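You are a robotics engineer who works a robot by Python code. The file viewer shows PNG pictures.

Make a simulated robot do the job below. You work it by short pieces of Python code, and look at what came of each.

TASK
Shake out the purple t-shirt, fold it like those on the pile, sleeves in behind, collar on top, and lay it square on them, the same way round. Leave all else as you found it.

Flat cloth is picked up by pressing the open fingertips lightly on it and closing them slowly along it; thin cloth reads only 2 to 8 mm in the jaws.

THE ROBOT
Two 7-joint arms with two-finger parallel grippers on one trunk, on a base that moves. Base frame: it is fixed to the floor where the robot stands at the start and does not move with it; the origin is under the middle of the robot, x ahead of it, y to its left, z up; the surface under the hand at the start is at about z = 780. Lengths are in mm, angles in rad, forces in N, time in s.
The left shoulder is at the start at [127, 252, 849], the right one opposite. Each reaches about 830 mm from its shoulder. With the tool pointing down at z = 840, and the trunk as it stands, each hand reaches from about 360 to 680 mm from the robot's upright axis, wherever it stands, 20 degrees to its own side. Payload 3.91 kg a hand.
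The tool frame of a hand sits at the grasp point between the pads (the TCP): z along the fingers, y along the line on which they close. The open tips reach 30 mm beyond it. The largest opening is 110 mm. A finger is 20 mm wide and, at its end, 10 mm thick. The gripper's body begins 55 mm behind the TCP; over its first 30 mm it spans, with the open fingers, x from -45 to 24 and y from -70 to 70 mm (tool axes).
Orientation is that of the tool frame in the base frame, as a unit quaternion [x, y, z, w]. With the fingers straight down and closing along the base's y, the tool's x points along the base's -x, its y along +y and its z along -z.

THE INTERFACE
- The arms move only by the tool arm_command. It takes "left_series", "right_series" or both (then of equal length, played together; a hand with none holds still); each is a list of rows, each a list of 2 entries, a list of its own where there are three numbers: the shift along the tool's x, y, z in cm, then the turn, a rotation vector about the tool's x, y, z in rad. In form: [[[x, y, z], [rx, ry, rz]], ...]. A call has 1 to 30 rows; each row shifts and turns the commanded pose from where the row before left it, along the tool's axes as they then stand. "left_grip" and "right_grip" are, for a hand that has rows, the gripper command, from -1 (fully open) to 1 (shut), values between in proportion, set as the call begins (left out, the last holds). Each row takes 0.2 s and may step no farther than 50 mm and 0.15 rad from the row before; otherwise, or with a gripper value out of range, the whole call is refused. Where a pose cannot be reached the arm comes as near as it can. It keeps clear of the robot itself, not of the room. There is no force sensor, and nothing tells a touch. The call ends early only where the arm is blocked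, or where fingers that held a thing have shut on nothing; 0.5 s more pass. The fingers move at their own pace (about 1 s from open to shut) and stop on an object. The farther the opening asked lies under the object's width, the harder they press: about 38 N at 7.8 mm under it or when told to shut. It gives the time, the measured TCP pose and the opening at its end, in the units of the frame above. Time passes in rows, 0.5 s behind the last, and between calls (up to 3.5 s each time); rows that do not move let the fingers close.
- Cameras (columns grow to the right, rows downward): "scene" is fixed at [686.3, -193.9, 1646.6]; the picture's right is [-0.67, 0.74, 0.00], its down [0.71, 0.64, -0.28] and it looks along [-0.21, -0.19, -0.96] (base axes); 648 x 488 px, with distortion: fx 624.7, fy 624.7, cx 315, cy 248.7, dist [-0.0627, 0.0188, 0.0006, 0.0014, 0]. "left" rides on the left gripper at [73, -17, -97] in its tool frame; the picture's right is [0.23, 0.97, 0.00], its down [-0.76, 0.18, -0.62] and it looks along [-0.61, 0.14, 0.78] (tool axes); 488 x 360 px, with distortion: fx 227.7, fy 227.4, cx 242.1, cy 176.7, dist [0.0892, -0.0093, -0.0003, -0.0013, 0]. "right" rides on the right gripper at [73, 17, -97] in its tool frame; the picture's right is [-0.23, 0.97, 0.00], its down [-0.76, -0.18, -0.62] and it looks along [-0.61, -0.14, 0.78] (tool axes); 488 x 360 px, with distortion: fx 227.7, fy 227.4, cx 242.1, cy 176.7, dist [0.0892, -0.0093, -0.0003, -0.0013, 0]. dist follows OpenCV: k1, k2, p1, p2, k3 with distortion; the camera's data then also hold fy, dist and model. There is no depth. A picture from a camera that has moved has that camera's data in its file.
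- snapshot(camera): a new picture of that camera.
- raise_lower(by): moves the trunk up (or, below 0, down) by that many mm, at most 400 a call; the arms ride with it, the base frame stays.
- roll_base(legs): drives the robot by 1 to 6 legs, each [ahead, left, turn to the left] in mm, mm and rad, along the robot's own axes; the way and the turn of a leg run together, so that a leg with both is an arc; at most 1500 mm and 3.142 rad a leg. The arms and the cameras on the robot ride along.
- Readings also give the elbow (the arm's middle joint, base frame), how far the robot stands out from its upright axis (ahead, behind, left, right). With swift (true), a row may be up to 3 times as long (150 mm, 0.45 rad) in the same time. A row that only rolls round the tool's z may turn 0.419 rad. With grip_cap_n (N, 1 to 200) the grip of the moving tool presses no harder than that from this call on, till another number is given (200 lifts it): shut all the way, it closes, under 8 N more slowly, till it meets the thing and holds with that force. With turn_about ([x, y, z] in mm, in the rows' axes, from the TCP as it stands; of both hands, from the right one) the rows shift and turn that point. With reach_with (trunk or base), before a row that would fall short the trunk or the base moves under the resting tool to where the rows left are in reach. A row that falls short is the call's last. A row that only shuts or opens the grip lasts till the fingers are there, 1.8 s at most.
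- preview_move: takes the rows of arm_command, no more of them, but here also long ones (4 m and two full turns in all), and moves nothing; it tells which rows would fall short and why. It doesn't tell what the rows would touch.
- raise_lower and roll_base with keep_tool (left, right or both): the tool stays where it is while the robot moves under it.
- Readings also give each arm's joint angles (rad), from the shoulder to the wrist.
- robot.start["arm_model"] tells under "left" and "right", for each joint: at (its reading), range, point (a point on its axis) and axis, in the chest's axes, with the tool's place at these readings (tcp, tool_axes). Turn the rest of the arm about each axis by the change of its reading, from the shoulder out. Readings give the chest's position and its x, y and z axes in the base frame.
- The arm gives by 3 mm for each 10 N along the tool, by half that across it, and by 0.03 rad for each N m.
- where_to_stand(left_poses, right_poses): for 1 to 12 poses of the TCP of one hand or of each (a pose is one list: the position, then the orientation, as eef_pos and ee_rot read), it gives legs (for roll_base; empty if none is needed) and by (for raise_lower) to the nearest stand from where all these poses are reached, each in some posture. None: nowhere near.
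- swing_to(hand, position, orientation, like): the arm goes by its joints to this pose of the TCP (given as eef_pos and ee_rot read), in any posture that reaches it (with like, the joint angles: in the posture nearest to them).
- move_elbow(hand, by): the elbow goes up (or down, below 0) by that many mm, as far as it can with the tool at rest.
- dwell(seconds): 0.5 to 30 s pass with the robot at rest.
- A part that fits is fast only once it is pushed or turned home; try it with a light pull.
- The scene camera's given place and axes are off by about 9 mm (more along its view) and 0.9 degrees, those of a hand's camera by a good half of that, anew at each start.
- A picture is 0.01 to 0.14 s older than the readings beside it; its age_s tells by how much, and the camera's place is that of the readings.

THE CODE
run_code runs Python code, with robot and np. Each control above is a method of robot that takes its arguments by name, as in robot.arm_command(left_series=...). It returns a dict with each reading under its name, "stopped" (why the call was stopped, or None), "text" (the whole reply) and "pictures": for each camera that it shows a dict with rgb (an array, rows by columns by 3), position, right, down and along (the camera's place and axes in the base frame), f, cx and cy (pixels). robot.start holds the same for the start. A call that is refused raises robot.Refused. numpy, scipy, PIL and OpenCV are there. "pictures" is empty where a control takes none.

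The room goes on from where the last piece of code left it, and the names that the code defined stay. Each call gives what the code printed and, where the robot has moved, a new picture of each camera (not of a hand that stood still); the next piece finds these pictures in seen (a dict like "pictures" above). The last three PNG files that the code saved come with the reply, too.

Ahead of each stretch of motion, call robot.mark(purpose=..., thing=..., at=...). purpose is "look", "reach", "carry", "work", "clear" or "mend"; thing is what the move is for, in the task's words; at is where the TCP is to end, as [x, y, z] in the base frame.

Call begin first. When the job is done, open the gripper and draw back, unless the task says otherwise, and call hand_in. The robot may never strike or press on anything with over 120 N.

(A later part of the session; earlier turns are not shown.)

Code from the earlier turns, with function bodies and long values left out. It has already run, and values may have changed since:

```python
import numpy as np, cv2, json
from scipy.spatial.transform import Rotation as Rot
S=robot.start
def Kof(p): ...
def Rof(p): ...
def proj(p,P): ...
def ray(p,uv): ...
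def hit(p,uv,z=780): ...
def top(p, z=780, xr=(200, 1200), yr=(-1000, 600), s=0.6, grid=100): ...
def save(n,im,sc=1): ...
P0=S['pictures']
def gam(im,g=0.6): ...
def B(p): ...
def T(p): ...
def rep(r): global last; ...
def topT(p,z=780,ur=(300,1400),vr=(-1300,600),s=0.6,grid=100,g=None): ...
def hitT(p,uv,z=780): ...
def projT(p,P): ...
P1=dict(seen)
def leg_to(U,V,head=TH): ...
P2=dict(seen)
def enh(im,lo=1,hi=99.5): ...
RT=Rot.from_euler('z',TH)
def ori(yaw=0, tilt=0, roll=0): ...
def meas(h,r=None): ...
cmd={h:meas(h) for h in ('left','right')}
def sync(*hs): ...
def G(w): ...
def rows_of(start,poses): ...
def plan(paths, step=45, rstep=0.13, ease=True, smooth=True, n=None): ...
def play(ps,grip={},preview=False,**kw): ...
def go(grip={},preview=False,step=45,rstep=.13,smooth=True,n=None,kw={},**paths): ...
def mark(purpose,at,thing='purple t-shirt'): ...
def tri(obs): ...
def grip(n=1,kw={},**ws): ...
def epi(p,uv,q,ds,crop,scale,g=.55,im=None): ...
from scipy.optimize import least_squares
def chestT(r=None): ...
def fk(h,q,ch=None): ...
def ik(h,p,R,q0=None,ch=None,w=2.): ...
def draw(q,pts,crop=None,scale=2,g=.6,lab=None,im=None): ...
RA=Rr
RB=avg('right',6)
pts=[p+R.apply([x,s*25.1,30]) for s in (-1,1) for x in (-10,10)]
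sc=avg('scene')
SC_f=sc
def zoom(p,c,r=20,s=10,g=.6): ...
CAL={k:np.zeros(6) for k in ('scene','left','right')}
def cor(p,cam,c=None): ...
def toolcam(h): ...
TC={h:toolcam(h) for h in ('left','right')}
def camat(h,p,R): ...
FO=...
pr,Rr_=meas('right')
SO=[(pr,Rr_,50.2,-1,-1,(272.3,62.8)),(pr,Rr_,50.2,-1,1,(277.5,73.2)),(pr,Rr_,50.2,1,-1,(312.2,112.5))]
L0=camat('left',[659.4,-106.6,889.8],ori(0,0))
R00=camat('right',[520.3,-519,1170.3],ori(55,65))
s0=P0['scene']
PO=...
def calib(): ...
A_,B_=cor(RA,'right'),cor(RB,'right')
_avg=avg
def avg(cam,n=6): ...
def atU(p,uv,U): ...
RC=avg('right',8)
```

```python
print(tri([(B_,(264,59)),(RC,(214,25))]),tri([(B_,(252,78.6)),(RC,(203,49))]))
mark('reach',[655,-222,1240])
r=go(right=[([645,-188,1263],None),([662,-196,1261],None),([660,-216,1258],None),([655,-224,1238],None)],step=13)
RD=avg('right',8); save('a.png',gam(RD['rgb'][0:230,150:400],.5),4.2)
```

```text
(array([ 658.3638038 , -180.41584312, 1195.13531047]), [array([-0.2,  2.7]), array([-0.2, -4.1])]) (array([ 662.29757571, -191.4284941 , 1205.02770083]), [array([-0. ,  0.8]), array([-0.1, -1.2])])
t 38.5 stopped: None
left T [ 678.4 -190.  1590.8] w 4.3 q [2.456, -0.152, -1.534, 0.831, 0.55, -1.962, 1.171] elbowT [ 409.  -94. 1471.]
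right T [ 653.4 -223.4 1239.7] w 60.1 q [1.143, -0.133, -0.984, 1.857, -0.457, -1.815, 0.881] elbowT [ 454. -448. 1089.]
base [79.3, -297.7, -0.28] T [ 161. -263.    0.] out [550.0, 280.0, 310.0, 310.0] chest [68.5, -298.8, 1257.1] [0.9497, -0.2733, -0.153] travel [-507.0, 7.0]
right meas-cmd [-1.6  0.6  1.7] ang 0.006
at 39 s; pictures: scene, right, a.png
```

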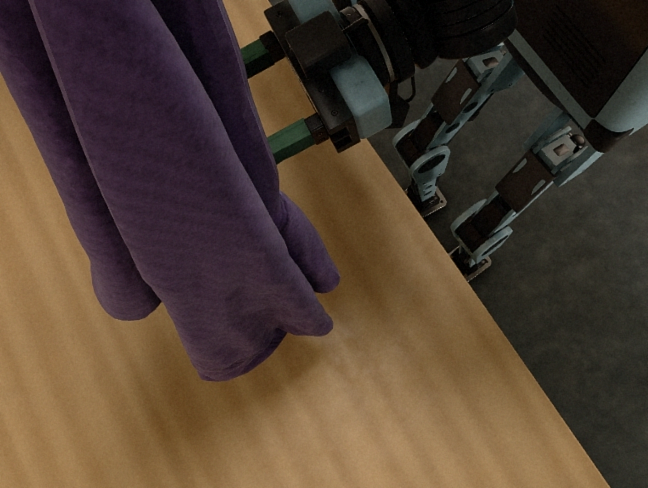

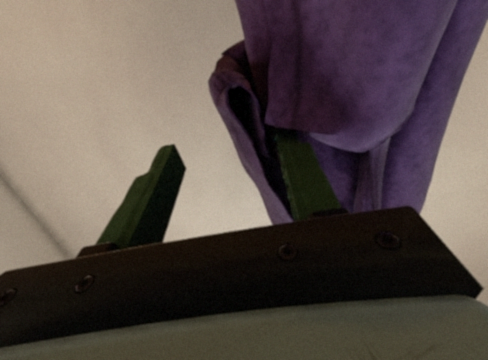

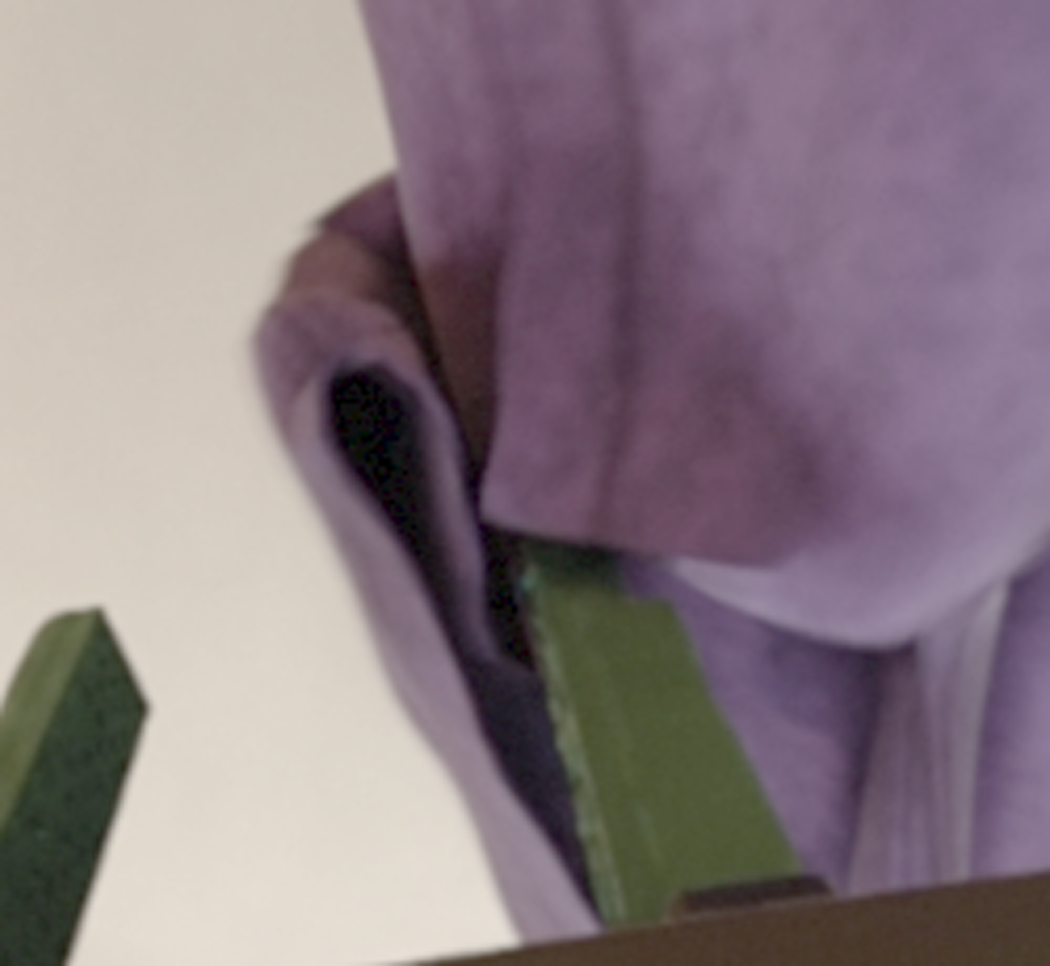

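```python
print([atU(RD,uv,U) for uv in ((236,85),(265,123)) for U in (655,670)])
mark('reach',[652,-252,1222])
r=go(right=[([654,-244,1241],None),([653,-252,1236],None),([653,-254,1222],None)],step=12)
RD=avg('right',8); save('a.png',gam(RD['rgb'][0:230,150:400],.5),4.2)
```

```text
[array([ 655. , -206.3, 1197.6]), array([ 670. , -209.2, 1198.7]), array([ 655. , -196.7, 1216.6]), array([ 670. , -198.2, 1220.3])]
t 41.0 stopped: None
left T [ 678.5 -189.8 1590.6] w 4.3 q [2.452, -0.154, -1.534, 0.831, 0.55, -1.962, 1.171] elbowT [ 409.  -94. 1472.]
right T [ 651.5 -253.1 1223.8] w 60.1 q [1.093, -0.044, -0.981, 1.95, -0.447, -1.806, 0.881] elbowT [ 449. -477. 1073.]
base [79.3, -297.7, -0.28] T [ 161. -263.    0.] out [550.0, 280.0, 310.0, 320.0] chest [68.2, -298.7, 1257.4] [0.95, -0.2734, -0.1511] travel [-507.0, 7.0]
right meas-cmd [-1.5  0.9  1.8] ang 0.005
at 42 s; pictures: scene, right, a.png
```

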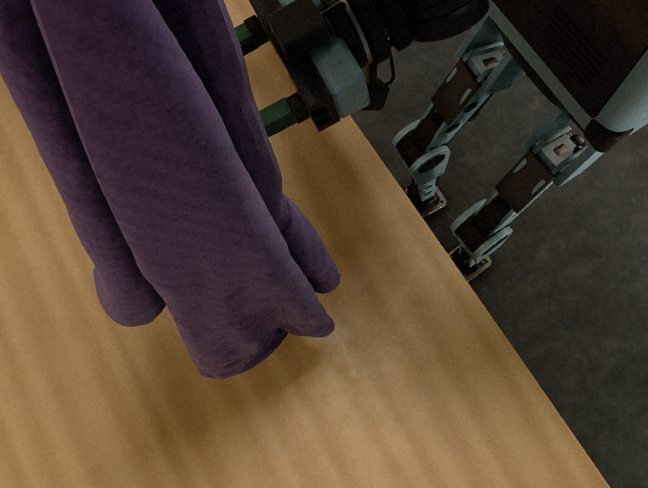

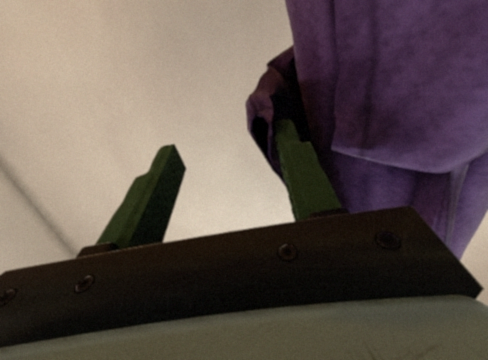

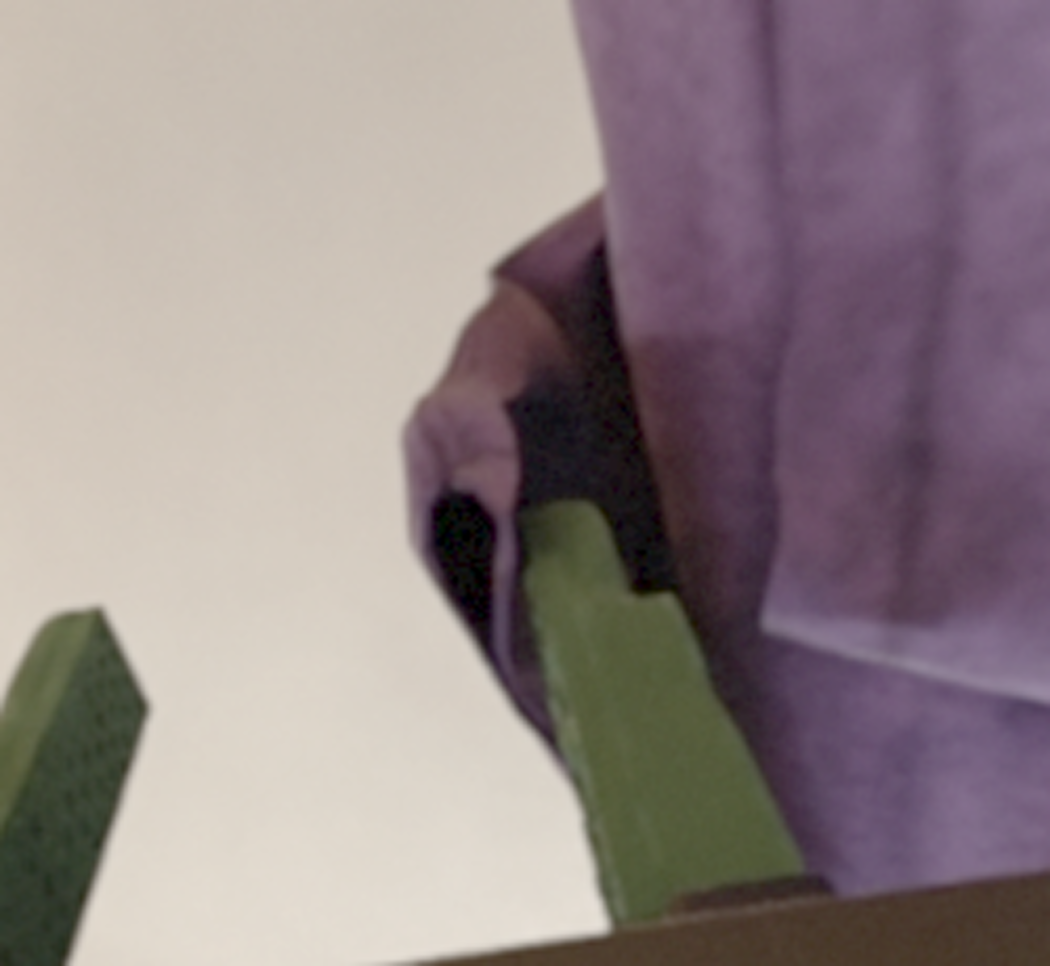

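```python
mark('reach',[664,-240,1223])
r=go(right=[([664,-240,1223],None)],grip={'right':0},n=4)
RD=avg('right',4); save('a.png',gam(RD['rgb'][0:230,150:400],.5),4.2)
```

```text
t 42.7 stopped: None
left T [ 678.5 -189.9 1590.7] w 4.3 q [2.452, -0.154, -1.534, 0.831, 0.55, -1.962, 1.171] elbowT [ 409.  -94. 1472.]
right T [ 662.9 -239.8 1225.1] w 2.5 q [1.11, -0.077, -0.979, 1.878, -0.449, -1.777, 0.892] elbowT [ 451. -466. 1078.]
base [79.3, -297.7, -0.28] T [ 161. -263.    0.] out [550.0, 280.0, 320.0, 310.0] chest [68.2, -298.7, 1257.5] [0.95, -0.2734, -0.1511] travel [-507.0, 7.0]
right meas-cmd [-1.1  0.2  2.1] ang 0.005
at 43 s; pictures: scene, right, a.png
```

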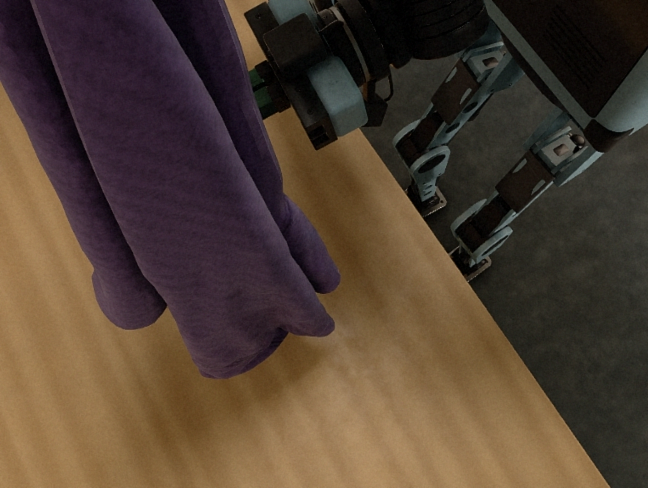

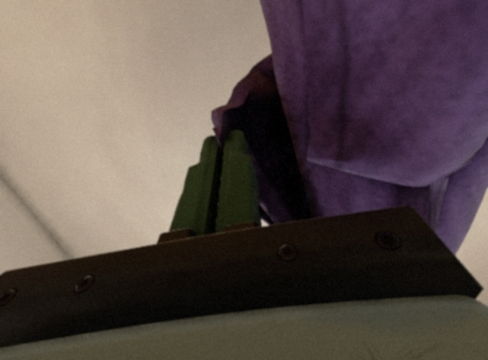

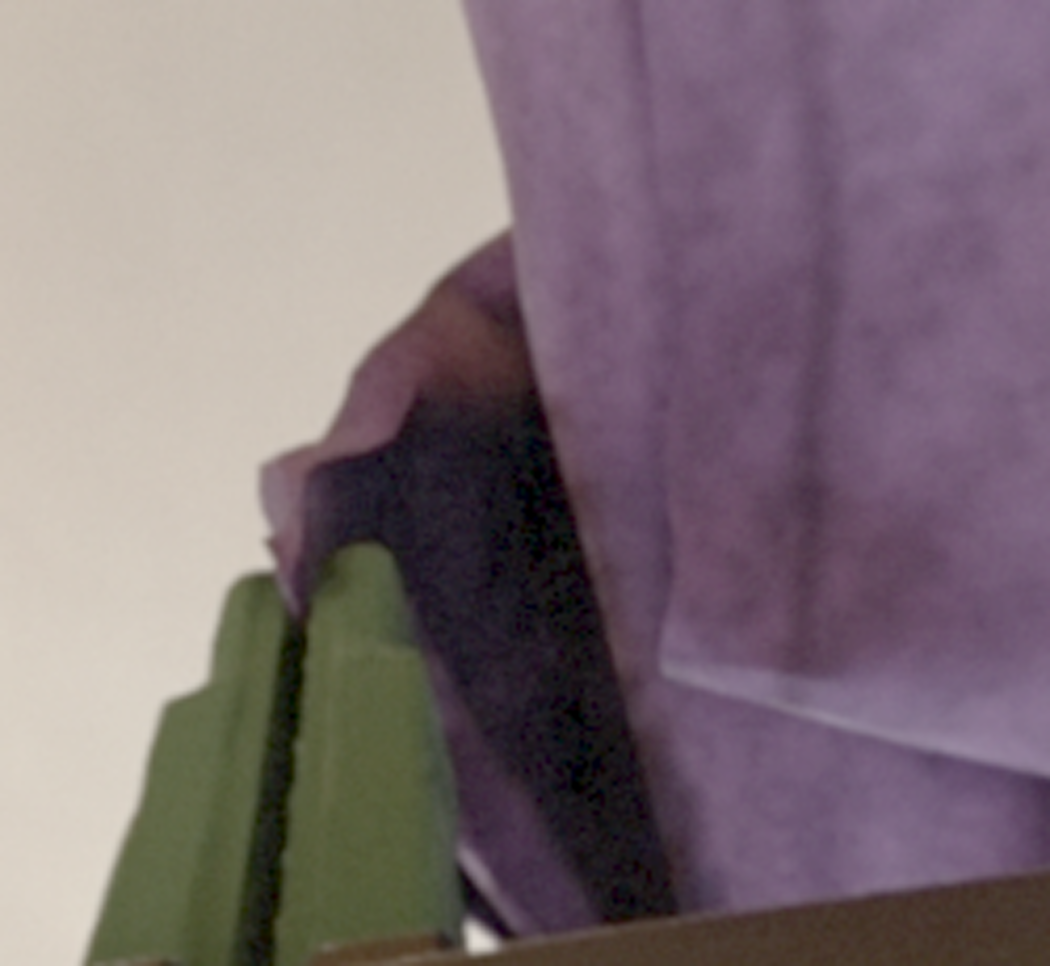

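```python
def tcp(tip,R,d=22): return (np.asarray(tip,float)-R.apply([0,0,d]),R)
def tipof(h,d=22): p,R=cmd[h]; return p+R.apply([0,0,d])
tl,tr=tipof('left'),tipof('right'); print(tl,tr,np.linalg.norm(tl-tr))
Lw=[];Rw=[]
for a in np.linspace(0,1,7)[1:]:
    l=tl+(np.array([670,-140,1550])-tl)*a
    ang=np.radians(12+78*a); rad=372-8*a
    q=l+np.array([-8*(1-a)-25*np.sin(np.pi*a),-rad*np.sin(ang),-rad*np.cos(ang)])
    Lw.append(tcp(l,ori(48-58*a,85-25*a,0))); Rw.append(tcp(q,ori(-6+16*a,78-18*a,-90*a)))
    print(np.round(l),np.round(q),np.linalg.norm(l-q).round())
rr=go(left=Lw,right=Rw,preview=True)
if 'every row' in rr['text']:
    mark('work',Rw[-1][0])
    r=go(left=Lw,right=Rw,step=35,rstep=.11)
```

```text
[ 694.66485597 -173.71302743 1588.08257366] [ 685.40136253 -242.24937384 1218.4259428 ] 376.07056229840117
[ 691. -168. 1582.] [ 671. -325. 1246.] 371.0
[ 686. -162. 1575.] [ 659. -390. 1284.] 370.0
[ 682. -157. 1569.] [ 653. -443. 1337.] 369.0
[ 678. -151. 1563.] [ 654. -481. 1402.] 367.0
[ 674. -146. 1556.] [ 660. -502. 1474.] 366.0
[ 670. -140. 1550.] [ 670. -504. 1550.] 364.0
every row is in reach
t 47.2 stopped: None
left T [ 649.3 -136.5 1561.7] w 4.0 q [2.292, 0.419, -1.042, 1.435, 1.196, -1.686, 0.77] elbowT [ 423.   99. 1437.]
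right T [ 649.  -506.9 1562.5] w 2.5 q [2.14, 0.581, -0.77, 1.491, 1.117, -1.812, -1.021] elbowT [ 428. -682. 1392.]
base [79.3, -297.7, -0.28] T [ 161. -263.    0.] out [520.0, 280.0, 450.0, 500.0] chest [68.1, -298.9, 1257.6] [0.95, -0.2734, -0.1506] travel [-507.0, 7.0]
left meas-cmd [-1.9  0.2  0.7] ang 0.003
right meas-cmd [-2.3  0.5  1.5] ang 0.002
at 47 s; pictures: scene, right, left
```

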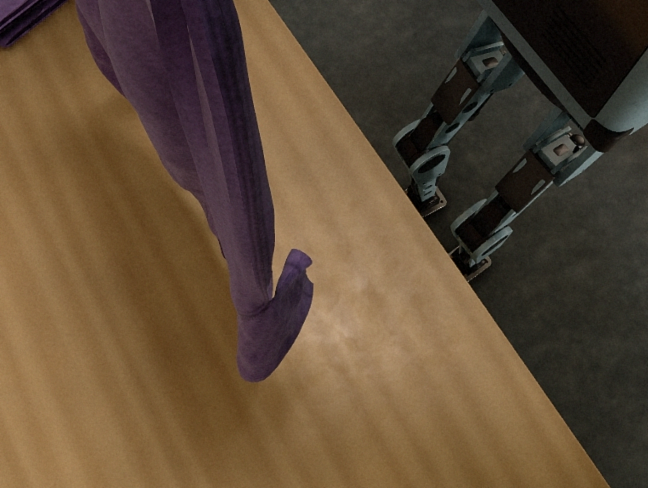

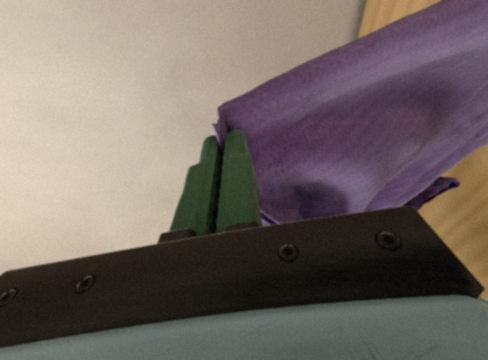

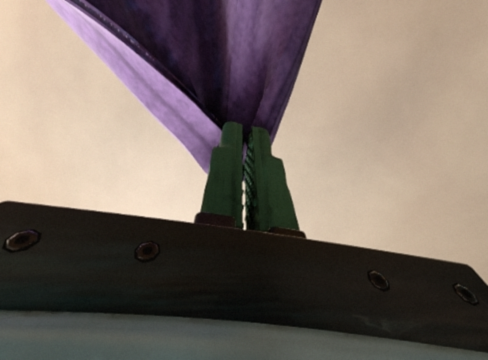

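```python
L=avg('left');Rr=avg('right');sc=avg('scene')
tl,tr=tipof('left',28),tipof('right',28)
pts=[tl+(tr-tl)*a-[0,0,dz] for a in np.linspace(0,1,11) for dz in (0,50,100)]
save('a.png',np.vstack([draw(L,pts,None,1.6),draw(Rr,pts,None,1.6)]))
pts=[t*[1,1,0]+[0,0,z] for t in (tl,tr,(tl+tr)/2) for z in range(800,1500,100)]
save('b.png',draw(sc,pts,(0,0,400,420),2.5,.5))
```

```text
at 51 s; pictures: a.png, b.png
```

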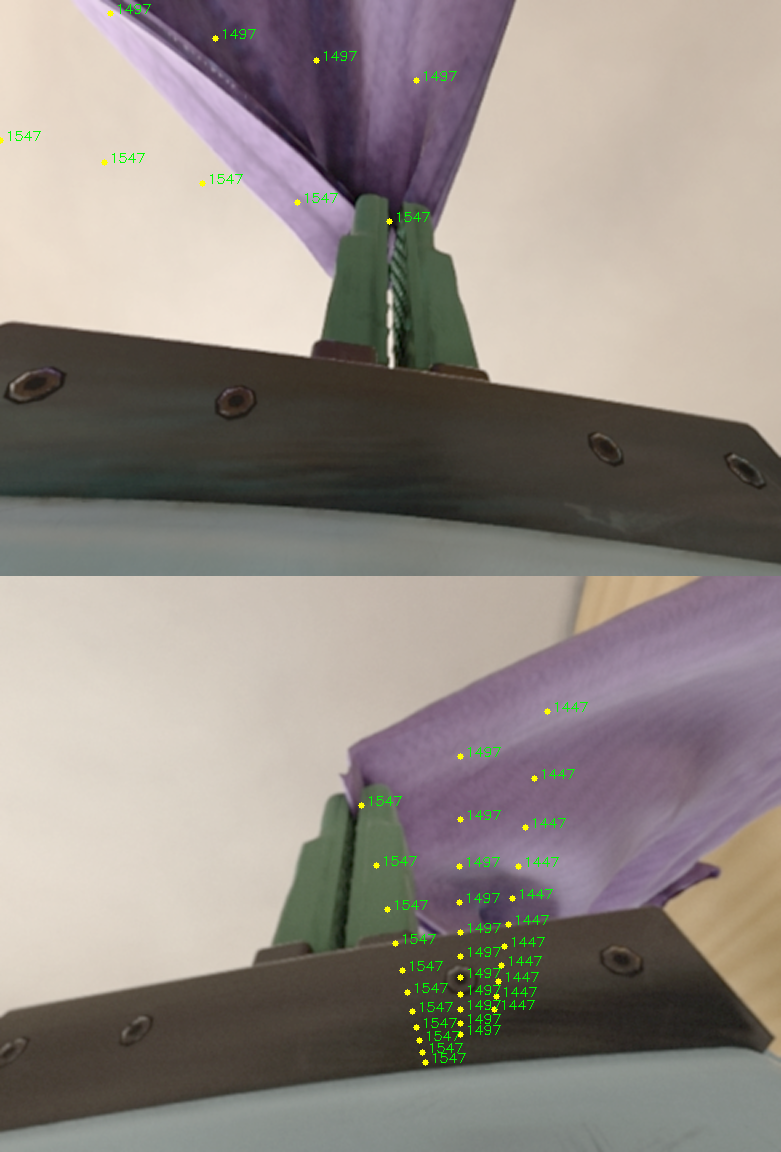

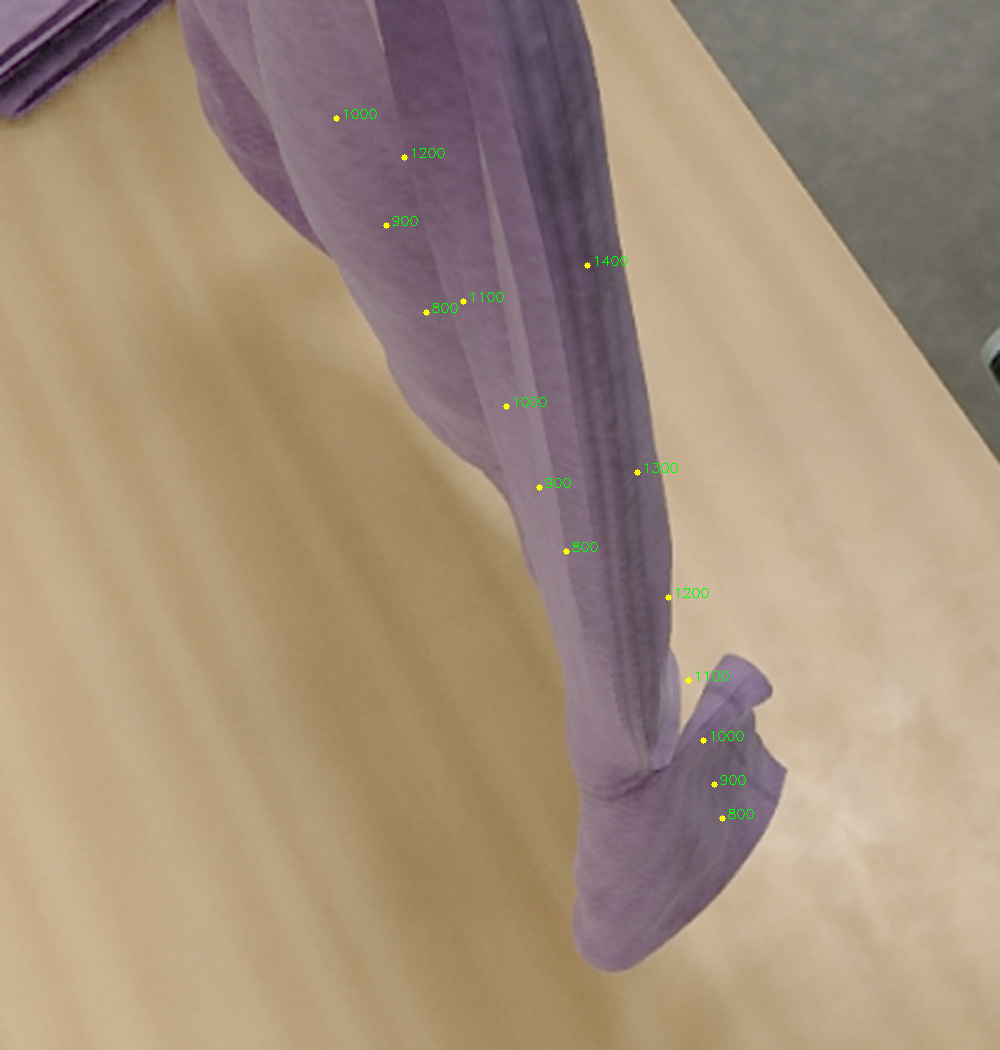

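```python
offs=[(65,30),(65,30),(-55,-30),(-55,-30),(65,30),(65,30),(-55,-30),(-55,-30),(40,20),(-60,-25),(-60,-25)]
ps={h:[(cmd[h][0]+[du,s*4,dz],cmd[h][1]) for du,dz in offs] for h,s in (('left',1),('right',-1))}
rr=play(ps,preview=True)
if 'every row' in rr['text']:
    mark('work',ps['right'][-1][0])
    r=play(ps,swift=True)
    shots=[robot.snapshot(camera='scene') for _ in range(8)]
    print([s['t'] for s in shots])
    ims=[gam(s['pictures']['scene']['rgb'][:440,:450],.6) for s in shots]
    save('a.png',np.vstack([np.hstack(ims[:4]),np.hstack(ims[4:])]),.85)
```

```text
every row is in reach
t 55.8 stopped: None
left T [ 590.1 -132.7 1536.4] w 4.0 q [2.295, 0.52, -1.025, 1.705, 1.276, -1.765, 0.942] elbowT [ 412.  130. 1431.]
right T [ 590.  -511.2 1537.4] w 2.5 q [2.222, 0.768, -0.904, 1.749, 1.33, -1.78, -0.833] elbowT [ 389. -732. 1393.]
base [79.3, -297.7, -0.28] T [ 161. -263.    0.] out [460.0, 280.0, 480.0, 540.0] chest [67.9, -298.3, 1257.7] [0.9501, -0.2734, -0.1503] travel [-507.0, 7.0]
left meas-cmd [-1.2  0.   0.4] ang 0.003
right meas-cmd [-1.3  0.1  1.4] ang 0.003
Traceback (most recent call last):
  File "code38", line 9, in <module>
    print([s['t'] for s in shots])
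           ~^^^^^
KeyError: 't'
at 57 s; pictures: scene, right, left
```

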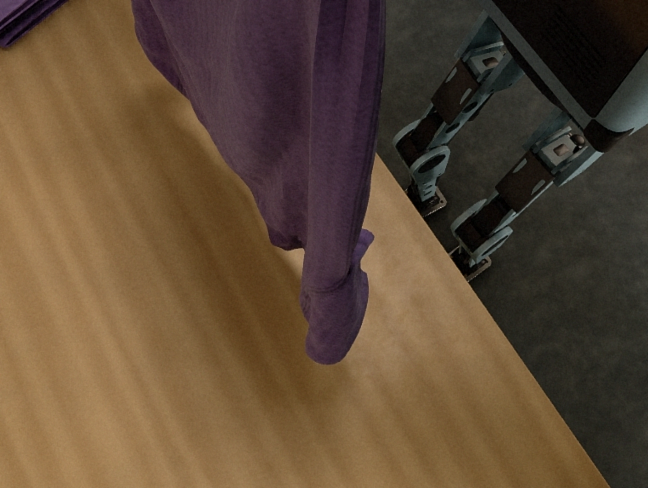

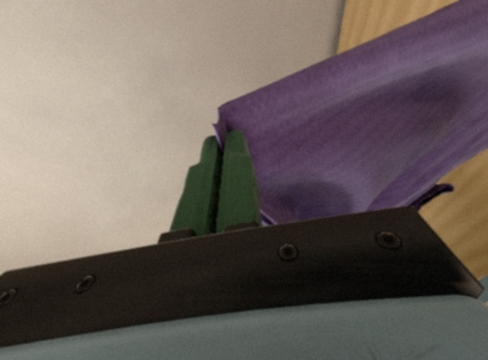

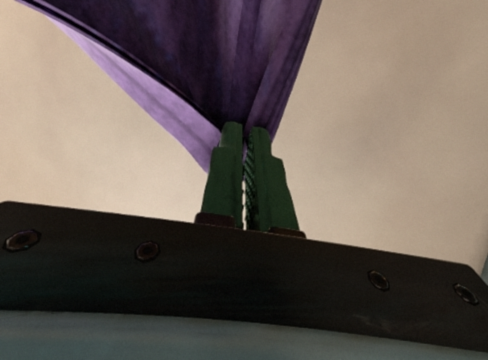

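```python
ims=[gam(s['pictures']['scene']['rgb'][:440,:450],.55) for s in shots]
save('a.png',np.vstack([np.hstack(ims[:4]),np.hstack(ims[4:])]),.85)
sc=avg('scene',8)
save('b.png',enh(sc['rgb'][0:380,110:400],2,99),3.2)
```

```text
at 60 s; pictures: a.png, b.png
```

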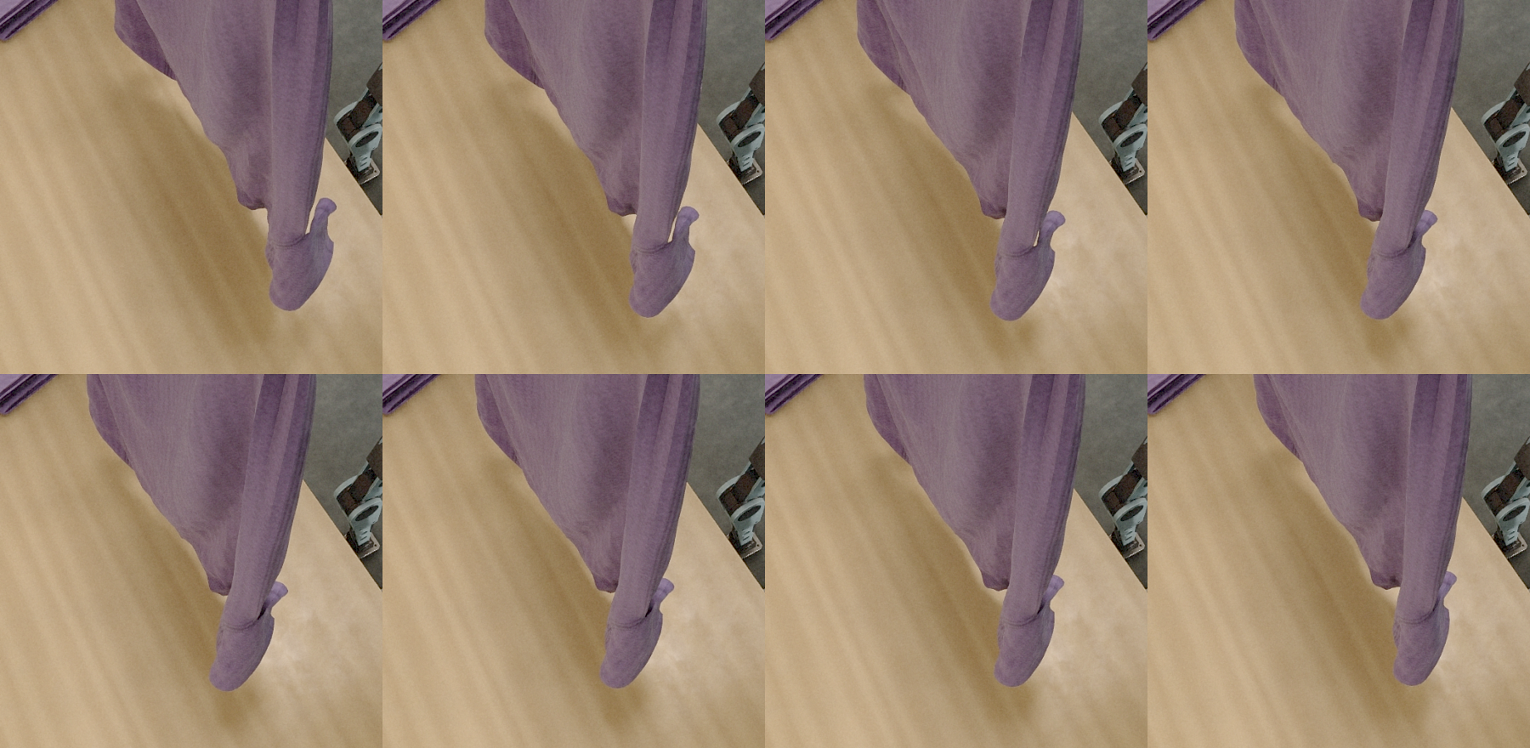

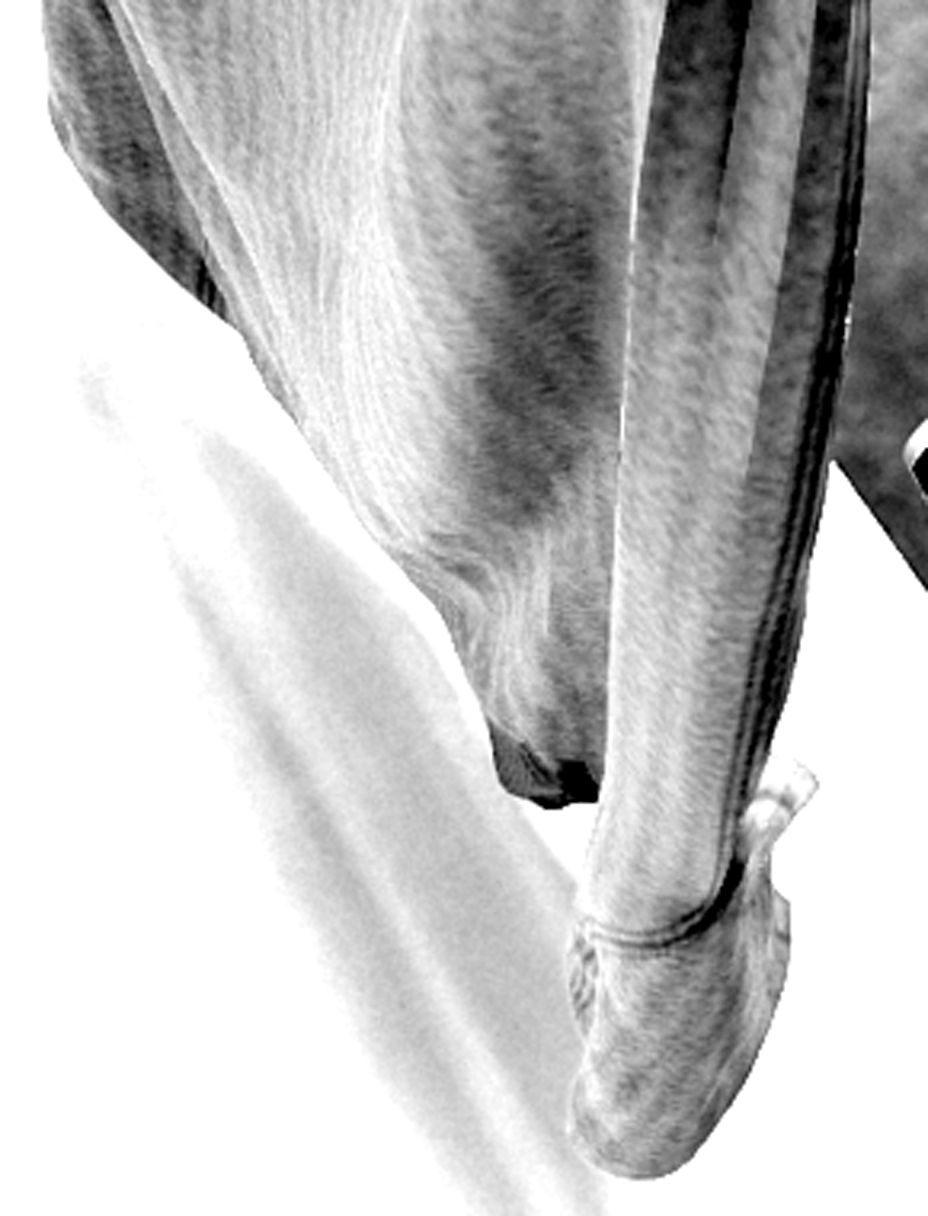

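```python
def vert(p,U0,slope,vr=(-600,0),zr=(850,1250),s=1.3):
    V=vr[1]-(np.arange(int((vr[1]-vr[0])*s))+.5)/s; Z=zr[1]-(np.arange(int((zr[1]-zr[0])*s))+.5)/s
    ZZ,VV=np.meshgrid(Z,V,indexing='ij'); uv=projT(p,np.stack([U0+slope*(1520-ZZ),VV,ZZ],-1)).astype(np.float32)
    return cv2.remap(p['rgb'],uv[...,0],uv[...,1],cv2.INTER_CUBIC)
q=[cor(s['pictures']['scene'],'scene') for s in shots]
save('a.png',np.vstack([np.hstack([enh(vert(q[0],625,.1),2,98),enh(vert(q[4],625,.0),2,98)]),np.hstack([enh(vert(q[7],625,.0),2,98),enh(vert(sc,625,.0),2,98)])]))
save('b.png',np.hstack([gam(q[i]['rgb'][60:280,170:330],.5) for i in (0,4,6)]),3.3)
```

```text
at 60 s; pictures: a.png, b.png
```

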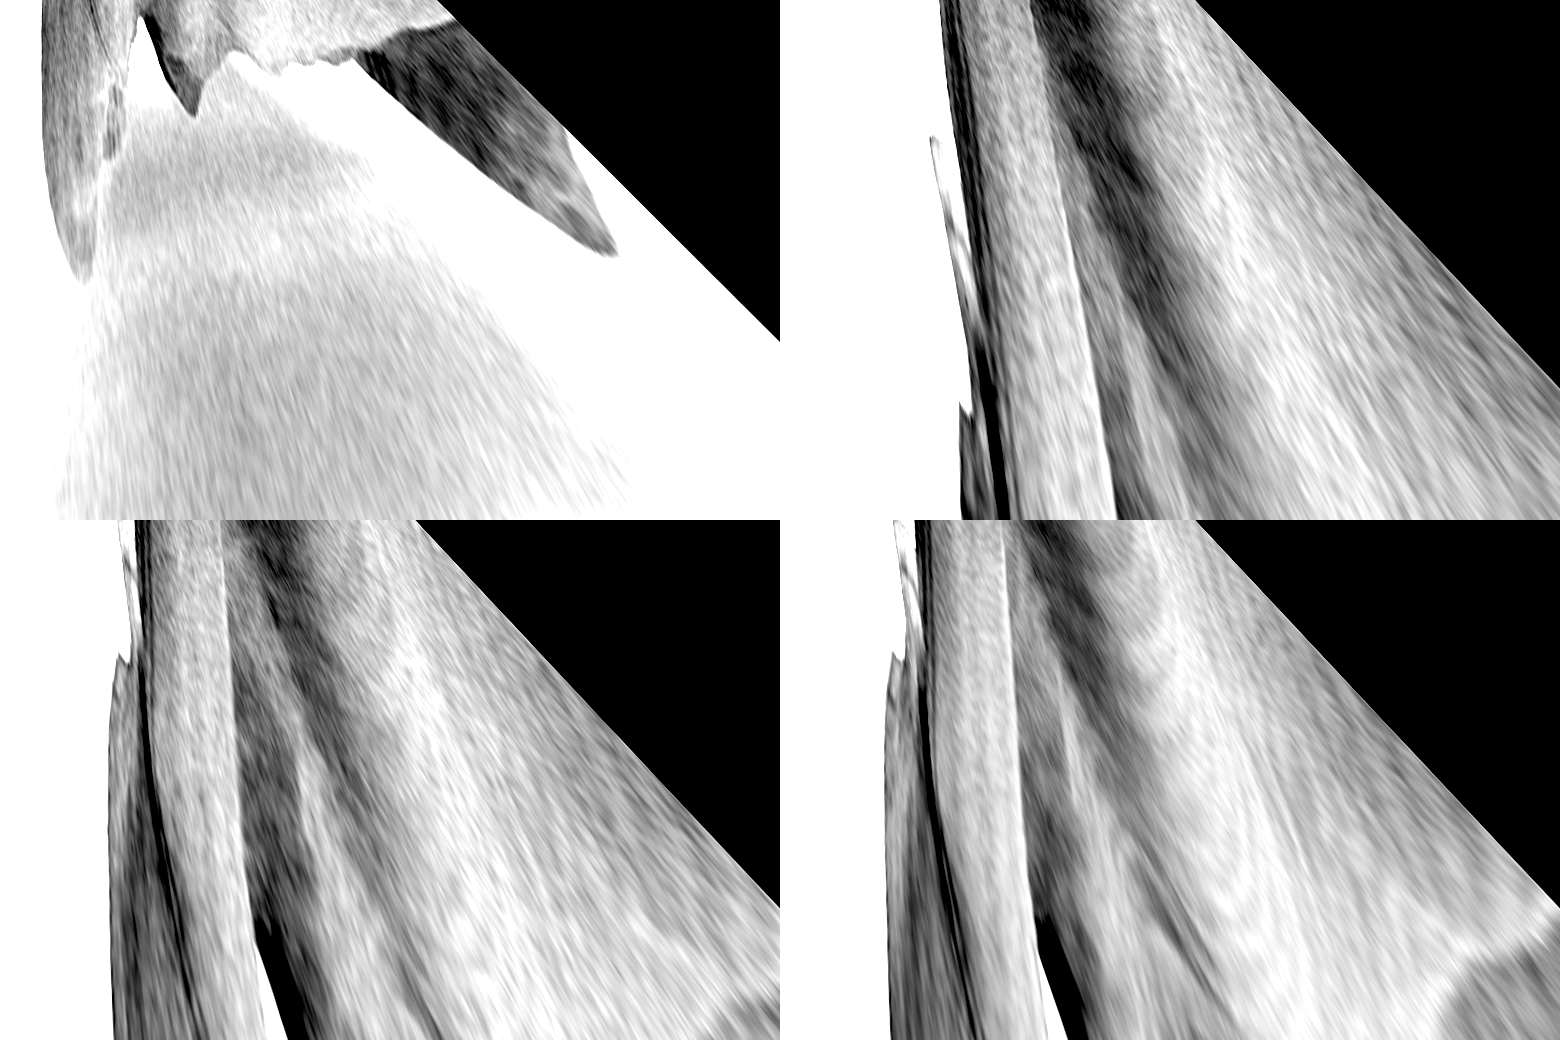

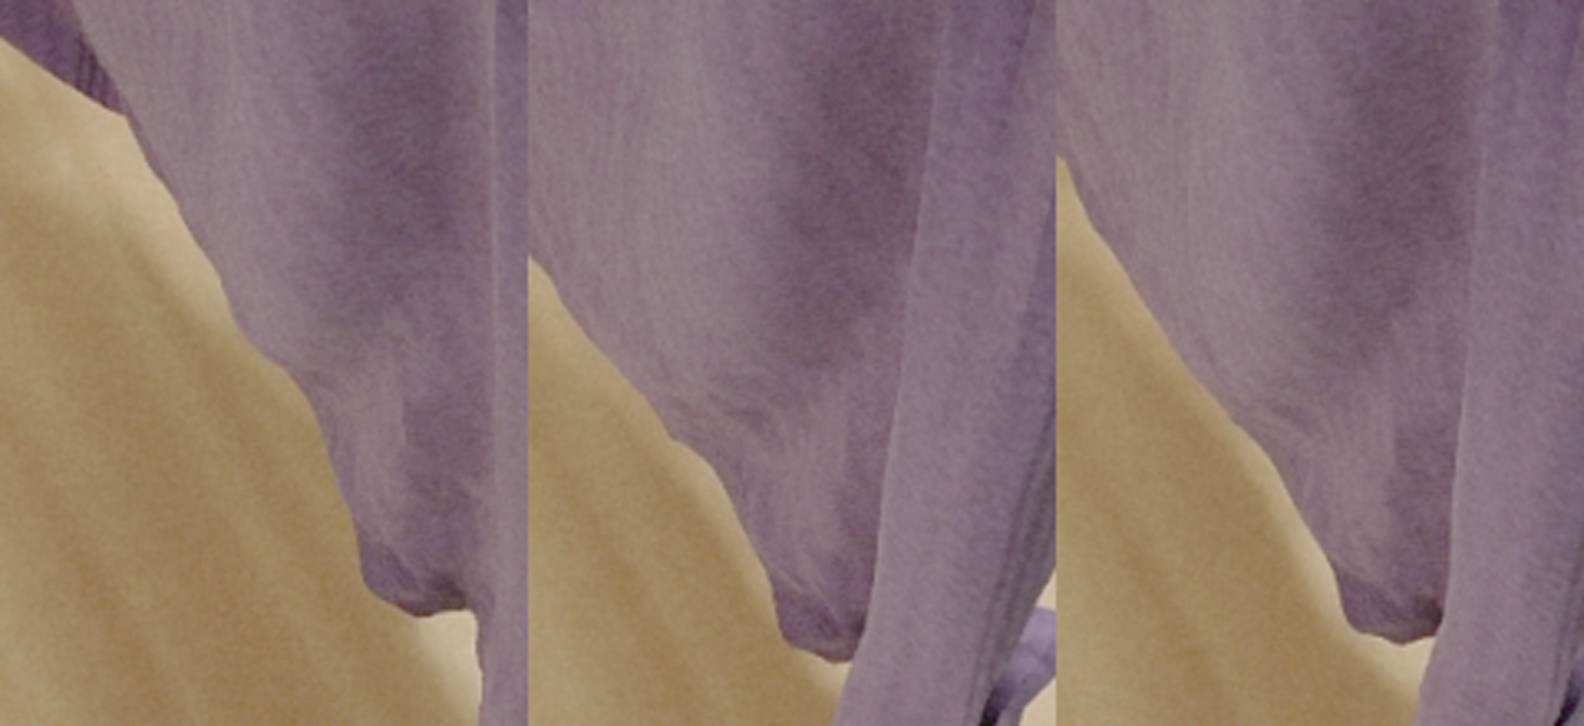

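```python
save('a.png',enh(SC_f['rgb'][250:400,160:350],1,99),6)
save('b.png',gam(SC_f['rgb'][250:400,160:350],.45),6)
```

```text
at 60 s; pictures: a.png, b.png
```

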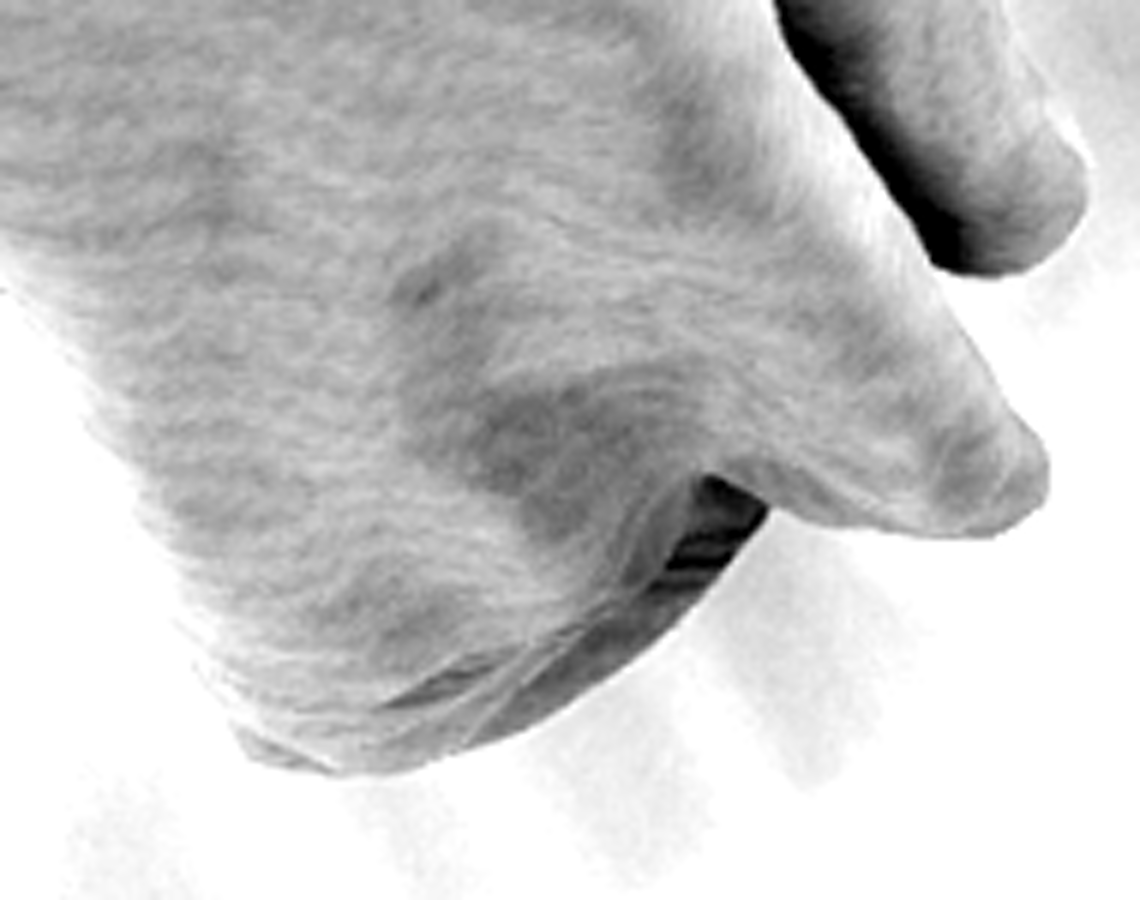

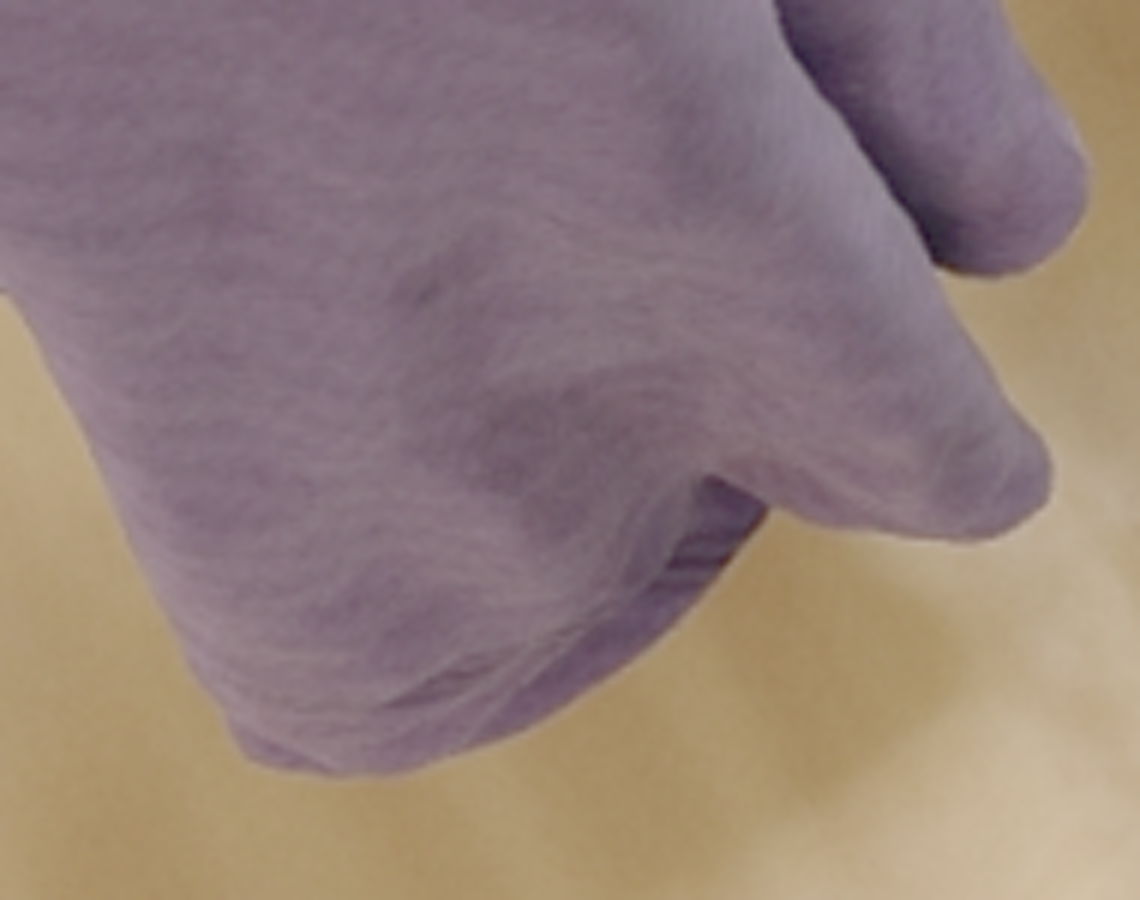

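```python
def pair(c,ang,half,z):
    # hem between the hands: centre c, turned by ang (deg, ccw); gives left tip, right tip
    d=np.array([-np.sin(np.radians(ang)),np.cos(np.radians(ang)),0])*half; c=np.array([c[0],c[1],z],float); return c+d,c-d
print(np.linalg.norm(tipof('left')-tipof('right')))
Lw=[];Rw=[]
for a in (1/3,2/3,1):
    l,q=pair([610+30*a,-320],42*a,186,1525-25*a)
    Lw.append(tcp(l,ori(-10+5*a,60+5*a,0))); Rw.append(tcp(q,ori(10+30*a,60+8*a,-90)))
rr=go(left=Lw,right=Rw,preview=True)
if 'every row' in rr['text']:
    mark('look',Rw[-1][0])
    r=go(left=Lw,right=Rw,step=30,rstep=.11)
    sc=avg('scene',3); save('b.png',gam(sc['rgb'][0:400,0:480],.5),2.5)
```

```text
372.0
left hand would fall short: row 4, 5, 6 (row 4: the arm would meet the robot's body; short by 23.0 mm and 0.017 rad; no clear posture reaches the last pose from here; it does with the base -71.0 mm ahead and 71.0 to the left; it does with the tool turned by [-0.209, 0.087, -0.471] rad about the base axes; with reach_with the robot looks for a place from which the rows are in reach)
at 60 s; pictures: scene
```

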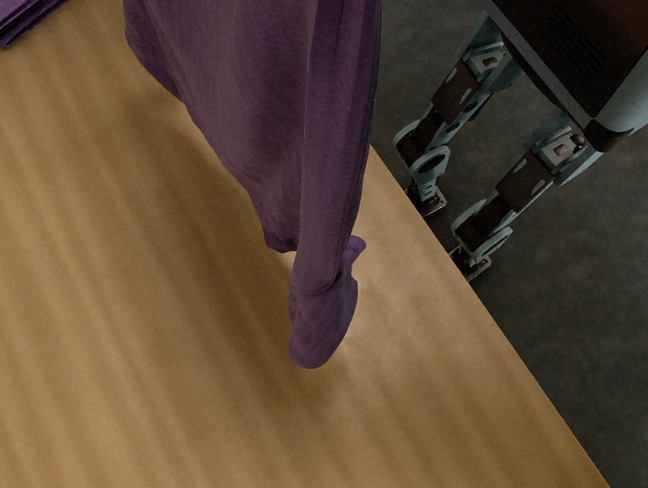

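```python
Lw=[];Rw=[]
for a in (1/3,2/3,1):
    l,q=pair([610+50*a,-320],38*a,186,1525-35*a)
    Lw.append(tcp(l,ori(-10-18*a,60+3*a,0))); Rw.append(tcp(q,ori(10+25*a,60+8*a,-90)))
rr=go(left=Lw,right=Rw,preview=True)
if 'every row' in rr['text']:
    mark('look',Rw[-1][0])
    r=go(left=Lw,right=Rw,step=30,rstep=.11)
    sc=avg('scene',3); save('b.png',gam(sc['rgb'][0:400,0:480],.5),2.5)
```

```text
every row is in reach
t 62.2 stopped: None
left T [ 526.5 -164.1 1501.2] w 4.0 q [2.18, 0.6, -0.878, 1.988, 1.407, -1.639, 0.946] elbowT [ 416.  157. 1399.]
right T [ 755.3 -477.2 1500.1] w 2.5 q [1.937, 0.616, -0.831, 1.309, 1.389, -1.267, -1.48] elbowT [ 447. -691. 1335.]
base [79.3, -297.7, -0.28] T [ 161. -263.    0.] out [620.0, 280.0, 500.0, 500.0] chest [68.0, -298.4, 1257.7] [0.9501, -0.2734, -0.1504] travel [-507.0, 7.0]
left meas-cmd [-1.7  0.1  1.2] ang 0.003
right meas-cmd [-2.5  1.   1.9] ang 0.007
at 63 s; pictures: scene, right, left, b.png
```

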